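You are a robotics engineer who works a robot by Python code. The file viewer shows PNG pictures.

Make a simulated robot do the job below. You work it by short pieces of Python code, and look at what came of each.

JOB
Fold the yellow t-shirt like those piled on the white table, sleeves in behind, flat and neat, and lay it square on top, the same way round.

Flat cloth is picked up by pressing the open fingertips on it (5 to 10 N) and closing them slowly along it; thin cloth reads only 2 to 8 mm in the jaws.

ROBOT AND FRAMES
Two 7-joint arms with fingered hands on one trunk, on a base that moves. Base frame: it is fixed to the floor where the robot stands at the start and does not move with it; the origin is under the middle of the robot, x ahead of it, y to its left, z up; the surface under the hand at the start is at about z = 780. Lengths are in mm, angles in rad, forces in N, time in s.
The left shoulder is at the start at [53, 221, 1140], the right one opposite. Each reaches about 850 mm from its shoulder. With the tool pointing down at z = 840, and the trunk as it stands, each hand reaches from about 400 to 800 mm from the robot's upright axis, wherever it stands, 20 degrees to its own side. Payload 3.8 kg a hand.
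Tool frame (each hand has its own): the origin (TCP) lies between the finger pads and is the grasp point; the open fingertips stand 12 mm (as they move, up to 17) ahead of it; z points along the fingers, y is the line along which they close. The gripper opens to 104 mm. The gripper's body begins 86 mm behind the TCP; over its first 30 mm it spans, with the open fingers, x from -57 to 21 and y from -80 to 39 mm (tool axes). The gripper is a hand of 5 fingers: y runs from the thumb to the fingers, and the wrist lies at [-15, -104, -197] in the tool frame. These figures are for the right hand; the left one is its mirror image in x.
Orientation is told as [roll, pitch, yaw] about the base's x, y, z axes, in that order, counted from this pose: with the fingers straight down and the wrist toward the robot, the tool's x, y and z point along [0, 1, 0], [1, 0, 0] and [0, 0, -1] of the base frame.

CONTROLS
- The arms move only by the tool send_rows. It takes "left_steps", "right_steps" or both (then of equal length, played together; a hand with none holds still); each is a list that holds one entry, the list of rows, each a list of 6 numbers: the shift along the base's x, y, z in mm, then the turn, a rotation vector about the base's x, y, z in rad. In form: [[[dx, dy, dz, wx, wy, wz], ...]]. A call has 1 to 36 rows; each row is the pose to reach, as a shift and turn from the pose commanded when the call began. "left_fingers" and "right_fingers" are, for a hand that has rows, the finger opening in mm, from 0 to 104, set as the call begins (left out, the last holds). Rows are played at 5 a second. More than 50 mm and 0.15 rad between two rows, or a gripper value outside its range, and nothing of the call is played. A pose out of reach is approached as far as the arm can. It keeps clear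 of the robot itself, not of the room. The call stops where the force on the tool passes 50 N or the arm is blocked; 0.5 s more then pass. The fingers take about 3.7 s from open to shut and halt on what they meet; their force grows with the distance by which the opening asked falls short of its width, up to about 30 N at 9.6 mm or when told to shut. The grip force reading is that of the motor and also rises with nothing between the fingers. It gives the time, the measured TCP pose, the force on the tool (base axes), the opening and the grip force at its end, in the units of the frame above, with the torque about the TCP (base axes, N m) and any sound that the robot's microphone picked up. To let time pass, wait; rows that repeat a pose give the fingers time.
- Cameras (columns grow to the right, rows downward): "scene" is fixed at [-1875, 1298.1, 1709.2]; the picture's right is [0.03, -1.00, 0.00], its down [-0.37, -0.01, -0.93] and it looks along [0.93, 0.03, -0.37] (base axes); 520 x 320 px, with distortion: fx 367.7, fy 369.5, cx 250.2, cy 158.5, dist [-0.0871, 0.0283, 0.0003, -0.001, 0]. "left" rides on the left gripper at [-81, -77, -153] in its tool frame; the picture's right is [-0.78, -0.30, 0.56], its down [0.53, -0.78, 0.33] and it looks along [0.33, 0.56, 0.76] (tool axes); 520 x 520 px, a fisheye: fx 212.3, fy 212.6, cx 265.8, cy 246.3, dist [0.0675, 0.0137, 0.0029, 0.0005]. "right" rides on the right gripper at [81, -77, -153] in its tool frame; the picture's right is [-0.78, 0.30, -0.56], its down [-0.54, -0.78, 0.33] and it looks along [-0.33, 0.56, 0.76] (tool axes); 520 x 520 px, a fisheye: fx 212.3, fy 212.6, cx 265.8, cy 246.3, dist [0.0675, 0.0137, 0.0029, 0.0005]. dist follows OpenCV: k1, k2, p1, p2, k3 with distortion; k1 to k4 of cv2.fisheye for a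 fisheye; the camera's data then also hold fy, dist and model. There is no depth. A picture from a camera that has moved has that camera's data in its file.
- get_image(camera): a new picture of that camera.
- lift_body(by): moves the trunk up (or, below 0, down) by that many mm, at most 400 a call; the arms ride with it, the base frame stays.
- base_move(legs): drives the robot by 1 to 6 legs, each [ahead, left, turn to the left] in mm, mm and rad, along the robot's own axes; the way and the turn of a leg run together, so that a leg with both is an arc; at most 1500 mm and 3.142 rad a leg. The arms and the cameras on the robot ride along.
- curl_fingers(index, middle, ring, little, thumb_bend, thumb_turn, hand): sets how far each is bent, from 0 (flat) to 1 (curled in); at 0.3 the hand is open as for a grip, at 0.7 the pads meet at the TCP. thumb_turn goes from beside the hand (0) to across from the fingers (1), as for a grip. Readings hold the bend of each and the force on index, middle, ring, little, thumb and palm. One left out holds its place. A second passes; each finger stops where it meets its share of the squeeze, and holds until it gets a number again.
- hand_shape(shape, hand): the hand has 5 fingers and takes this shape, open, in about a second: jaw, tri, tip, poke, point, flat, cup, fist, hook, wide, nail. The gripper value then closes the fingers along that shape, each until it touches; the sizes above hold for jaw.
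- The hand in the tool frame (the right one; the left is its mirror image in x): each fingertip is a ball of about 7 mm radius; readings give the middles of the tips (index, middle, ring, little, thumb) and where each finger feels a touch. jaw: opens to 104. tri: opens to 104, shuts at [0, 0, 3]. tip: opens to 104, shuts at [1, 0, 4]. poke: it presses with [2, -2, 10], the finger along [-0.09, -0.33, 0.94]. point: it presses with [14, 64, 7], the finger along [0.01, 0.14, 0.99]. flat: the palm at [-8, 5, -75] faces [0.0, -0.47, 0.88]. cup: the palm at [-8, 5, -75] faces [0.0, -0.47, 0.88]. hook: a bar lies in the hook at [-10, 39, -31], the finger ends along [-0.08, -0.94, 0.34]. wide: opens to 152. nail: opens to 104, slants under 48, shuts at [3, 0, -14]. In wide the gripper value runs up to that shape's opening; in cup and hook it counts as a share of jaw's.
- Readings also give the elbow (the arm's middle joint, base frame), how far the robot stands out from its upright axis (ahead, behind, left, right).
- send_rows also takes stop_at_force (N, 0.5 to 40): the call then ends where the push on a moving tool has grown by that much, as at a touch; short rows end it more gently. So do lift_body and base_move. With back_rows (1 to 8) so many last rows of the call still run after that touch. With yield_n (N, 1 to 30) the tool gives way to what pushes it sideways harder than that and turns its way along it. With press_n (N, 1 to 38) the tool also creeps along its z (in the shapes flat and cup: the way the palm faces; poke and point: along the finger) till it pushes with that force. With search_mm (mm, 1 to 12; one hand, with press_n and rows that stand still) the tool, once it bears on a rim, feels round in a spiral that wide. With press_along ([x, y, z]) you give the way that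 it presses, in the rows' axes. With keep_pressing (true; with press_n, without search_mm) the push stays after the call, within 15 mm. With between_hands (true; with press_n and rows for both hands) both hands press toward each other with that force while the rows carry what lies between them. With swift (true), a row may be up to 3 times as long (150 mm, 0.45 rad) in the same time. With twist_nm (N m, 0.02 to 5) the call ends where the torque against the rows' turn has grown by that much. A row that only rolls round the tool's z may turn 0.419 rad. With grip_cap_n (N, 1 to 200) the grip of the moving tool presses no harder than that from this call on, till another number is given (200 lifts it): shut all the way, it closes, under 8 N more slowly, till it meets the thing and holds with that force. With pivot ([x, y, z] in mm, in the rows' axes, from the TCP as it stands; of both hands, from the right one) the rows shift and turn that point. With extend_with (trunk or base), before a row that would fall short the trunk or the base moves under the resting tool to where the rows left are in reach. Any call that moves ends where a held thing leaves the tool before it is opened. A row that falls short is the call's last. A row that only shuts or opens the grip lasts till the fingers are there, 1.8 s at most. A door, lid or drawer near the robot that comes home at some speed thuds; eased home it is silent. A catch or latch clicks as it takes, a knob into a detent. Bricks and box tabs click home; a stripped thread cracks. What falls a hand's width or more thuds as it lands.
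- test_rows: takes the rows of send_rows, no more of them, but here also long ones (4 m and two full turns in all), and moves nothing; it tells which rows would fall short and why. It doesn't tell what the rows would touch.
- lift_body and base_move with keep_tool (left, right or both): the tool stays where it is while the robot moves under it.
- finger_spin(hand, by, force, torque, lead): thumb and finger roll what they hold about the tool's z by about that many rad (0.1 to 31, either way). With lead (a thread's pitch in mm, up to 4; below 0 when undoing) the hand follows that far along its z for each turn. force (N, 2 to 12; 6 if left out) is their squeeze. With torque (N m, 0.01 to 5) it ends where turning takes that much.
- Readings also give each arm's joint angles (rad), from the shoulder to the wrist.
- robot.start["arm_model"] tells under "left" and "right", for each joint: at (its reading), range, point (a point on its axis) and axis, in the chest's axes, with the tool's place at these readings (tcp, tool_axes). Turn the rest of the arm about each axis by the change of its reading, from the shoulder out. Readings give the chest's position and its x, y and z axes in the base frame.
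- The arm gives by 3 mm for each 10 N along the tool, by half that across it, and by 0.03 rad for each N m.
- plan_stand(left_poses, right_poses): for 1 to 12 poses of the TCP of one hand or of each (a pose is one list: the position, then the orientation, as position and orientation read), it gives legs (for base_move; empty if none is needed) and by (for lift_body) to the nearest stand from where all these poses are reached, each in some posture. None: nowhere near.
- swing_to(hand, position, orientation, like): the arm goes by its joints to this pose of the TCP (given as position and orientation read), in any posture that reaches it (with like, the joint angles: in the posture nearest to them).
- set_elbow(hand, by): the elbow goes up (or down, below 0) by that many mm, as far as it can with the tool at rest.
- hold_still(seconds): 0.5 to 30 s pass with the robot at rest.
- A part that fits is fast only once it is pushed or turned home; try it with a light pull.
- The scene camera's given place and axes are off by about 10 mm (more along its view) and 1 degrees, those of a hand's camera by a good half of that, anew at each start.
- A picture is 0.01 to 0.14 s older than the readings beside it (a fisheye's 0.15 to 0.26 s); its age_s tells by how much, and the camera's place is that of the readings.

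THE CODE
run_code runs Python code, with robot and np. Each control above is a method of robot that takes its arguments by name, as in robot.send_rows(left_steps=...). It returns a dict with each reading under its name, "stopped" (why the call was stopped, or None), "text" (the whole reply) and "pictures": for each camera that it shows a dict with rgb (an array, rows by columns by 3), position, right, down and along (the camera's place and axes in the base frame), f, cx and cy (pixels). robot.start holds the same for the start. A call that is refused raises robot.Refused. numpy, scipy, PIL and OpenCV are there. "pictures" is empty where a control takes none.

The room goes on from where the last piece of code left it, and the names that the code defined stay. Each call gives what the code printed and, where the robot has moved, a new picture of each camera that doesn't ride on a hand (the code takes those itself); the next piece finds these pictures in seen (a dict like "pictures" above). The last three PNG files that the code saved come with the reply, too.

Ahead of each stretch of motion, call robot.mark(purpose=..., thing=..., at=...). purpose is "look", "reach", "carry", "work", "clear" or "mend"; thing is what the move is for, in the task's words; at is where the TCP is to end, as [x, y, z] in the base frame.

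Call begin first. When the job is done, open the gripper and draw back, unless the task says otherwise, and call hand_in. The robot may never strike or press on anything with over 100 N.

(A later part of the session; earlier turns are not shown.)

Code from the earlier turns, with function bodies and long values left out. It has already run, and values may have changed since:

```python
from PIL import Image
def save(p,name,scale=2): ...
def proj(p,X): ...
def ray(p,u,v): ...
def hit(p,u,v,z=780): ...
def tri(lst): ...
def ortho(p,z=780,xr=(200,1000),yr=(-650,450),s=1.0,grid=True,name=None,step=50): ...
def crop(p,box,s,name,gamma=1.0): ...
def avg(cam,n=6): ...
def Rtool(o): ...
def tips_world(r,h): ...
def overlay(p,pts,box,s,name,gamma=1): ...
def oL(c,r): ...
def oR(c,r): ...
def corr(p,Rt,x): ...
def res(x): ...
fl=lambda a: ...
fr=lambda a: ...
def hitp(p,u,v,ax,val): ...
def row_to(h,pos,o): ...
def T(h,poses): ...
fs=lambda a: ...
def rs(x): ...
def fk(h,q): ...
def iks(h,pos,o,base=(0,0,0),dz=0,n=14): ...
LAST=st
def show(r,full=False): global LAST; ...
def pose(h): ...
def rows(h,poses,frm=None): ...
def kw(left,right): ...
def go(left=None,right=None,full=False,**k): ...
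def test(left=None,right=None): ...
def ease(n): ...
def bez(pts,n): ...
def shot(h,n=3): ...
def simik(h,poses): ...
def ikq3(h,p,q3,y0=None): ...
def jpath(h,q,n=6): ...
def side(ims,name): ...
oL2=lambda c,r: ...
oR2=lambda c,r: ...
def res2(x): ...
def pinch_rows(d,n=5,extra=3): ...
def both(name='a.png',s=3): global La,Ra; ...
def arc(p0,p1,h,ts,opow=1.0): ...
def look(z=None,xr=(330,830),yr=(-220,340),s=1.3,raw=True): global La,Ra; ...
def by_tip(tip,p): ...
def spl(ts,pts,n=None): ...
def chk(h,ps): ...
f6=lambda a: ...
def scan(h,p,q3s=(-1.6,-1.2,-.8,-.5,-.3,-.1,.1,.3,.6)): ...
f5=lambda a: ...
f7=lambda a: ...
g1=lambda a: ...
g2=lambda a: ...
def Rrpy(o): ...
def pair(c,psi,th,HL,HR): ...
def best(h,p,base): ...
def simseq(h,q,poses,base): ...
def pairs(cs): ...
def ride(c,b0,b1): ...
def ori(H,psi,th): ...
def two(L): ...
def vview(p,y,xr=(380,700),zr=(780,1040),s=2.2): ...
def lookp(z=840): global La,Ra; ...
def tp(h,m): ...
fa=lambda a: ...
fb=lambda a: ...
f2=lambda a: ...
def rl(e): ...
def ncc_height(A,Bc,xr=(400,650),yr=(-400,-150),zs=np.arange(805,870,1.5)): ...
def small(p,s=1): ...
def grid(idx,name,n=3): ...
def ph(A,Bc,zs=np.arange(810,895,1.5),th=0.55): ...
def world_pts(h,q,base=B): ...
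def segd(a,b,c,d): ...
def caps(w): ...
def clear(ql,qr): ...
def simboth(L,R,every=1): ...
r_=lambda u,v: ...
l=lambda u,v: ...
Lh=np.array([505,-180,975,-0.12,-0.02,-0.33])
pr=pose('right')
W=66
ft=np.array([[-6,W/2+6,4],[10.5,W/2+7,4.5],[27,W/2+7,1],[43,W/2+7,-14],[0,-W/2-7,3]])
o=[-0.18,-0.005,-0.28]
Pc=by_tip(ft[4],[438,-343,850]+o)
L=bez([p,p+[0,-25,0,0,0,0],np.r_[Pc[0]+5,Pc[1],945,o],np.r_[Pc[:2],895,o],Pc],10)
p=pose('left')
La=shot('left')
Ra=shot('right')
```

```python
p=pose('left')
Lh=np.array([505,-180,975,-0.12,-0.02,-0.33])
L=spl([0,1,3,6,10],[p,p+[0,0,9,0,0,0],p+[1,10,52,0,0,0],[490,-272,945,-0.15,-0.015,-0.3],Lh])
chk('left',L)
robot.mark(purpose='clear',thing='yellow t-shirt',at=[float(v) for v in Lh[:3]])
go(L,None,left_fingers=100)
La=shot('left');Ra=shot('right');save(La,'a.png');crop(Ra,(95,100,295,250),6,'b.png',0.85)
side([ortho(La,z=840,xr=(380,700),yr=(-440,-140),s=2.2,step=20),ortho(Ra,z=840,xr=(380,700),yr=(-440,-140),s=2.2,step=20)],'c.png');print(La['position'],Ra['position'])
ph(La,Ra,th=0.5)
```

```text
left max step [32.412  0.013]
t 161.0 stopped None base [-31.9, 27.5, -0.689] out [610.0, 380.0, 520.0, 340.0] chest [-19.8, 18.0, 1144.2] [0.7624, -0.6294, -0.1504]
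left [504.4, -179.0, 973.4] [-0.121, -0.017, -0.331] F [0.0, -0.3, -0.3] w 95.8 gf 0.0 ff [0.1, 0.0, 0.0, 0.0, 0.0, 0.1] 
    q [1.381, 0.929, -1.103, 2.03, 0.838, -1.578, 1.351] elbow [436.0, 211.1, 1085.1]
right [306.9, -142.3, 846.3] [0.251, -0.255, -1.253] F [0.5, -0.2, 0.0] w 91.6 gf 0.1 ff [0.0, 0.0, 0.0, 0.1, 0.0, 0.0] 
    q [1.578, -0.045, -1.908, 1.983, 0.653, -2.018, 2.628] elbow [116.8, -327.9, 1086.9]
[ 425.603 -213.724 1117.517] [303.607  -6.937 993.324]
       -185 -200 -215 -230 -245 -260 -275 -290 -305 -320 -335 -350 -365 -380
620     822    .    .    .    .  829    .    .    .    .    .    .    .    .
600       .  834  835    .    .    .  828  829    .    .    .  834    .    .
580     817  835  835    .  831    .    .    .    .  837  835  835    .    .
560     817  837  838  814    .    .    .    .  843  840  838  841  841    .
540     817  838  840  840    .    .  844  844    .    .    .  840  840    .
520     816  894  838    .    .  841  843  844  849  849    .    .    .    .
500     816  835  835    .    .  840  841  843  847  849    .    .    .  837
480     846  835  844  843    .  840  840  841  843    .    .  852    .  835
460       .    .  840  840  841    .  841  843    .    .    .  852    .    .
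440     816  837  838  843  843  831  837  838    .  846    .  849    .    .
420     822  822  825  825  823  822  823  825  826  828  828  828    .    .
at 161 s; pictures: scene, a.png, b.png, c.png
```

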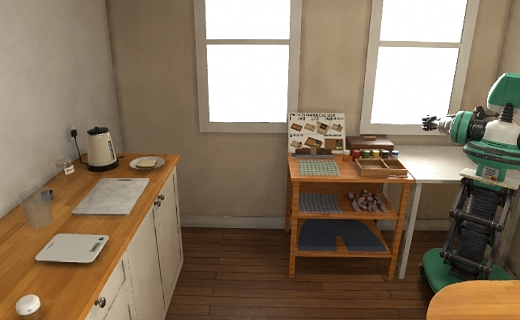

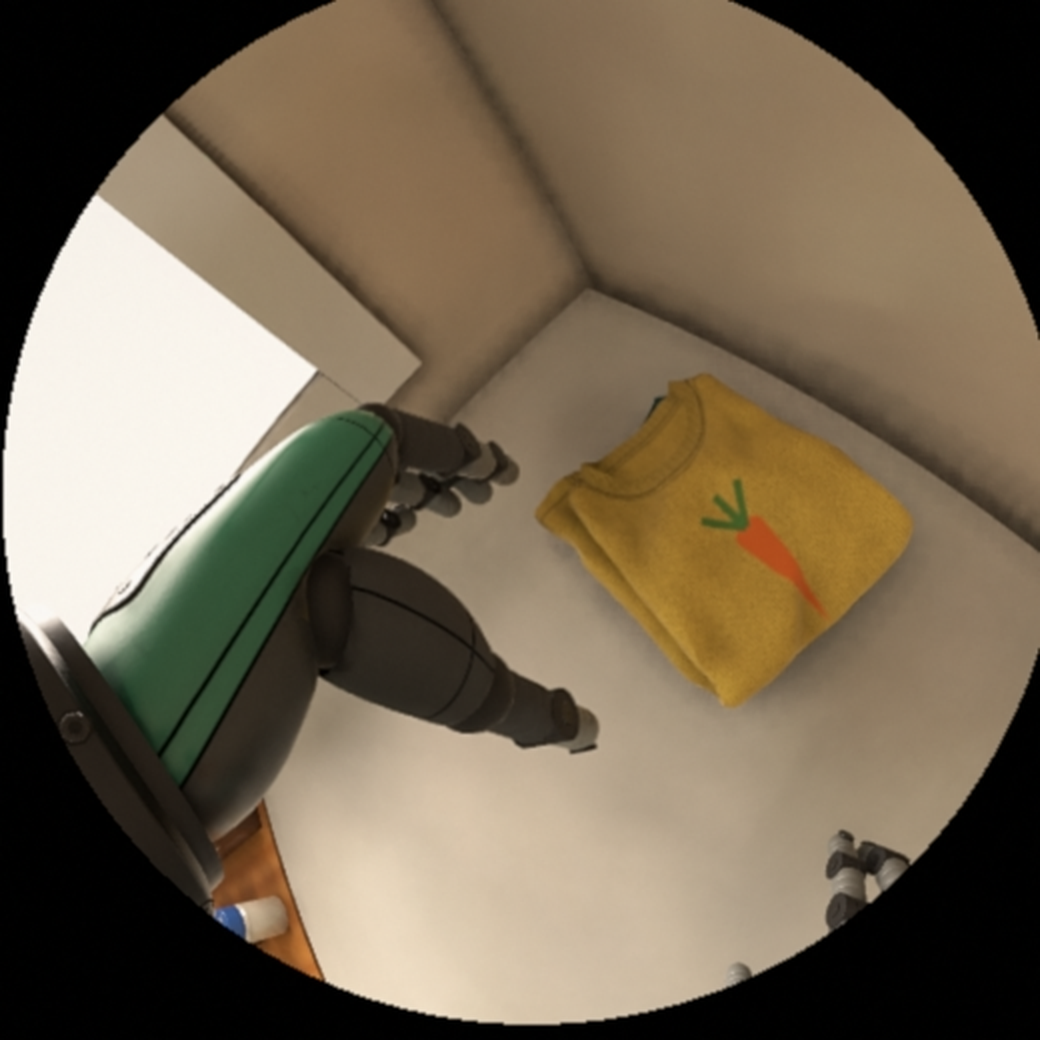

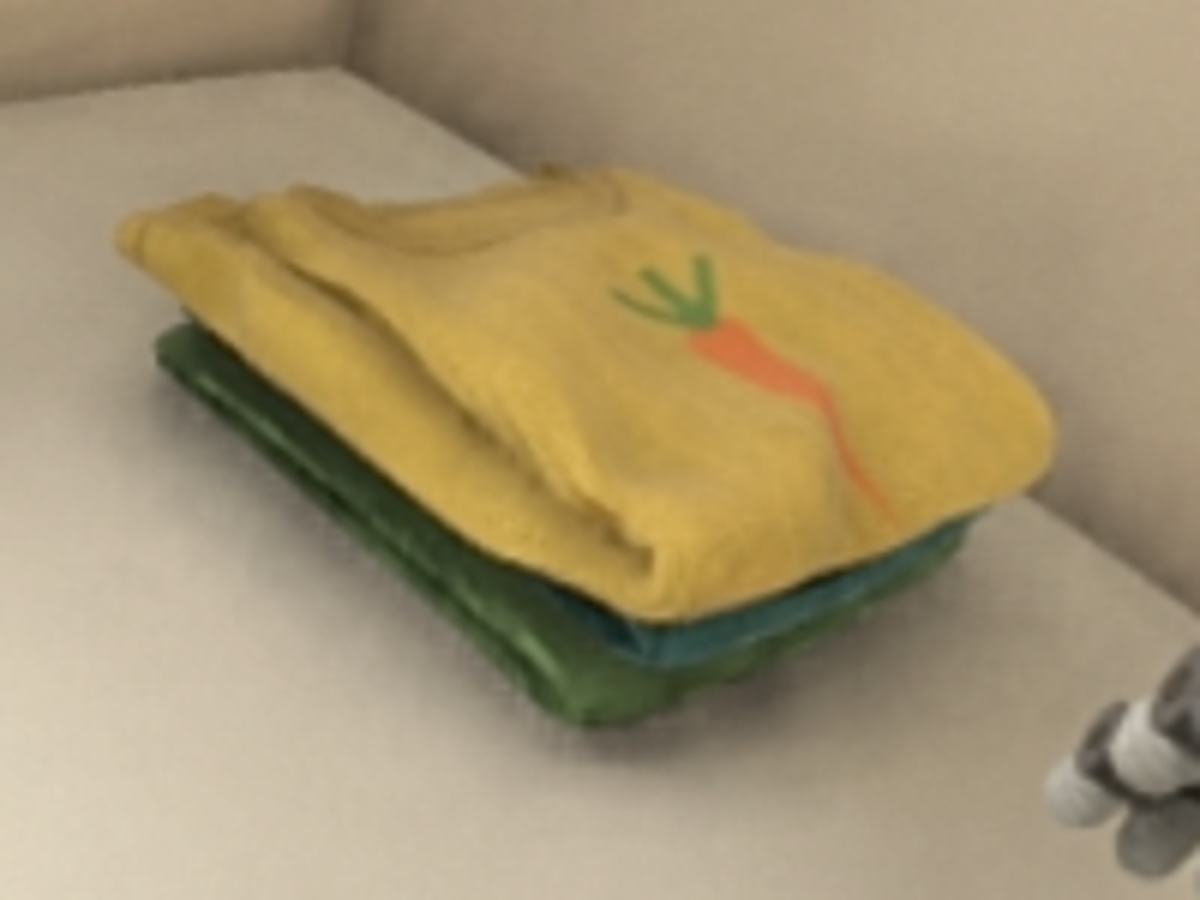

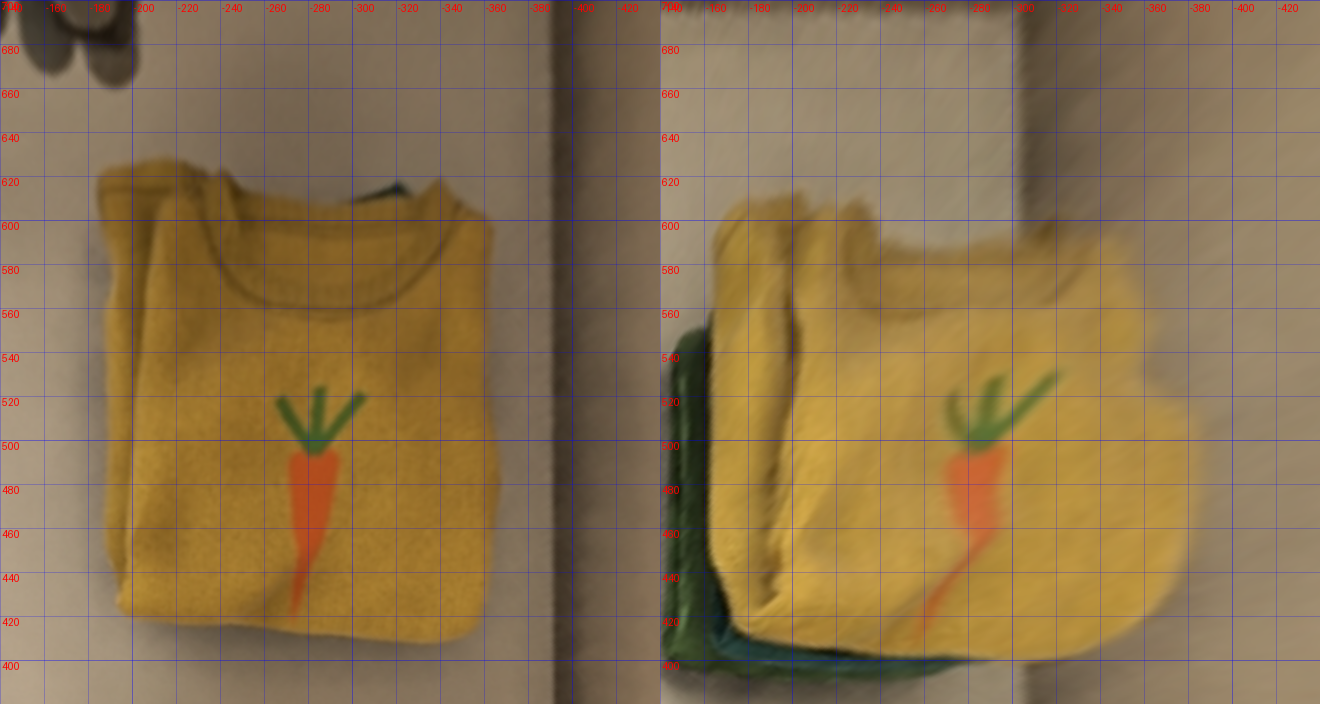

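```python
S=avg('scene');a=np.asarray(robot.start['pictures']['scene']['rgb']);b=np.asarray(S['rgb']).astype(np.uint8)
f=lambda u:Image.fromarray(u).crop((270,90,520,300)).resize((750,630),Image.BICUBIC)
side([f(a),f(b)],'a.png')
```

```text
at 161 s; pictures: a.png
```

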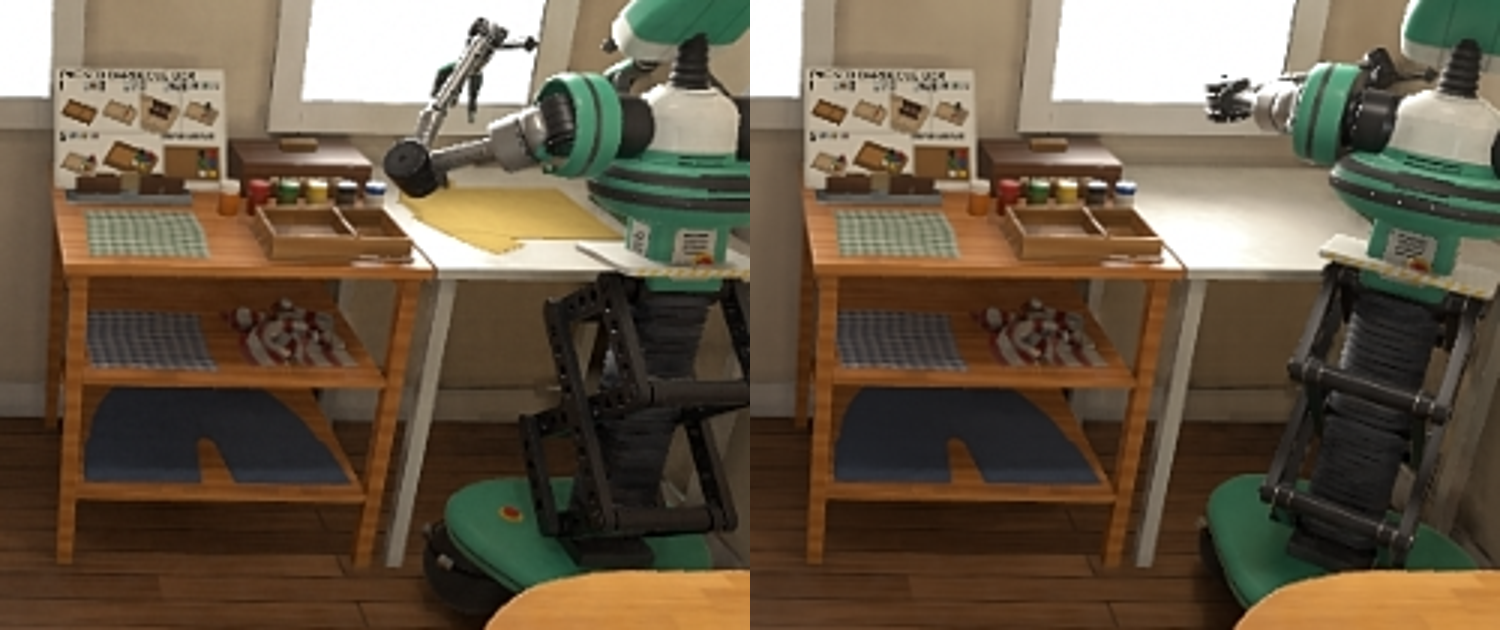

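Request:
hand_in()

```text
Handed in.
```

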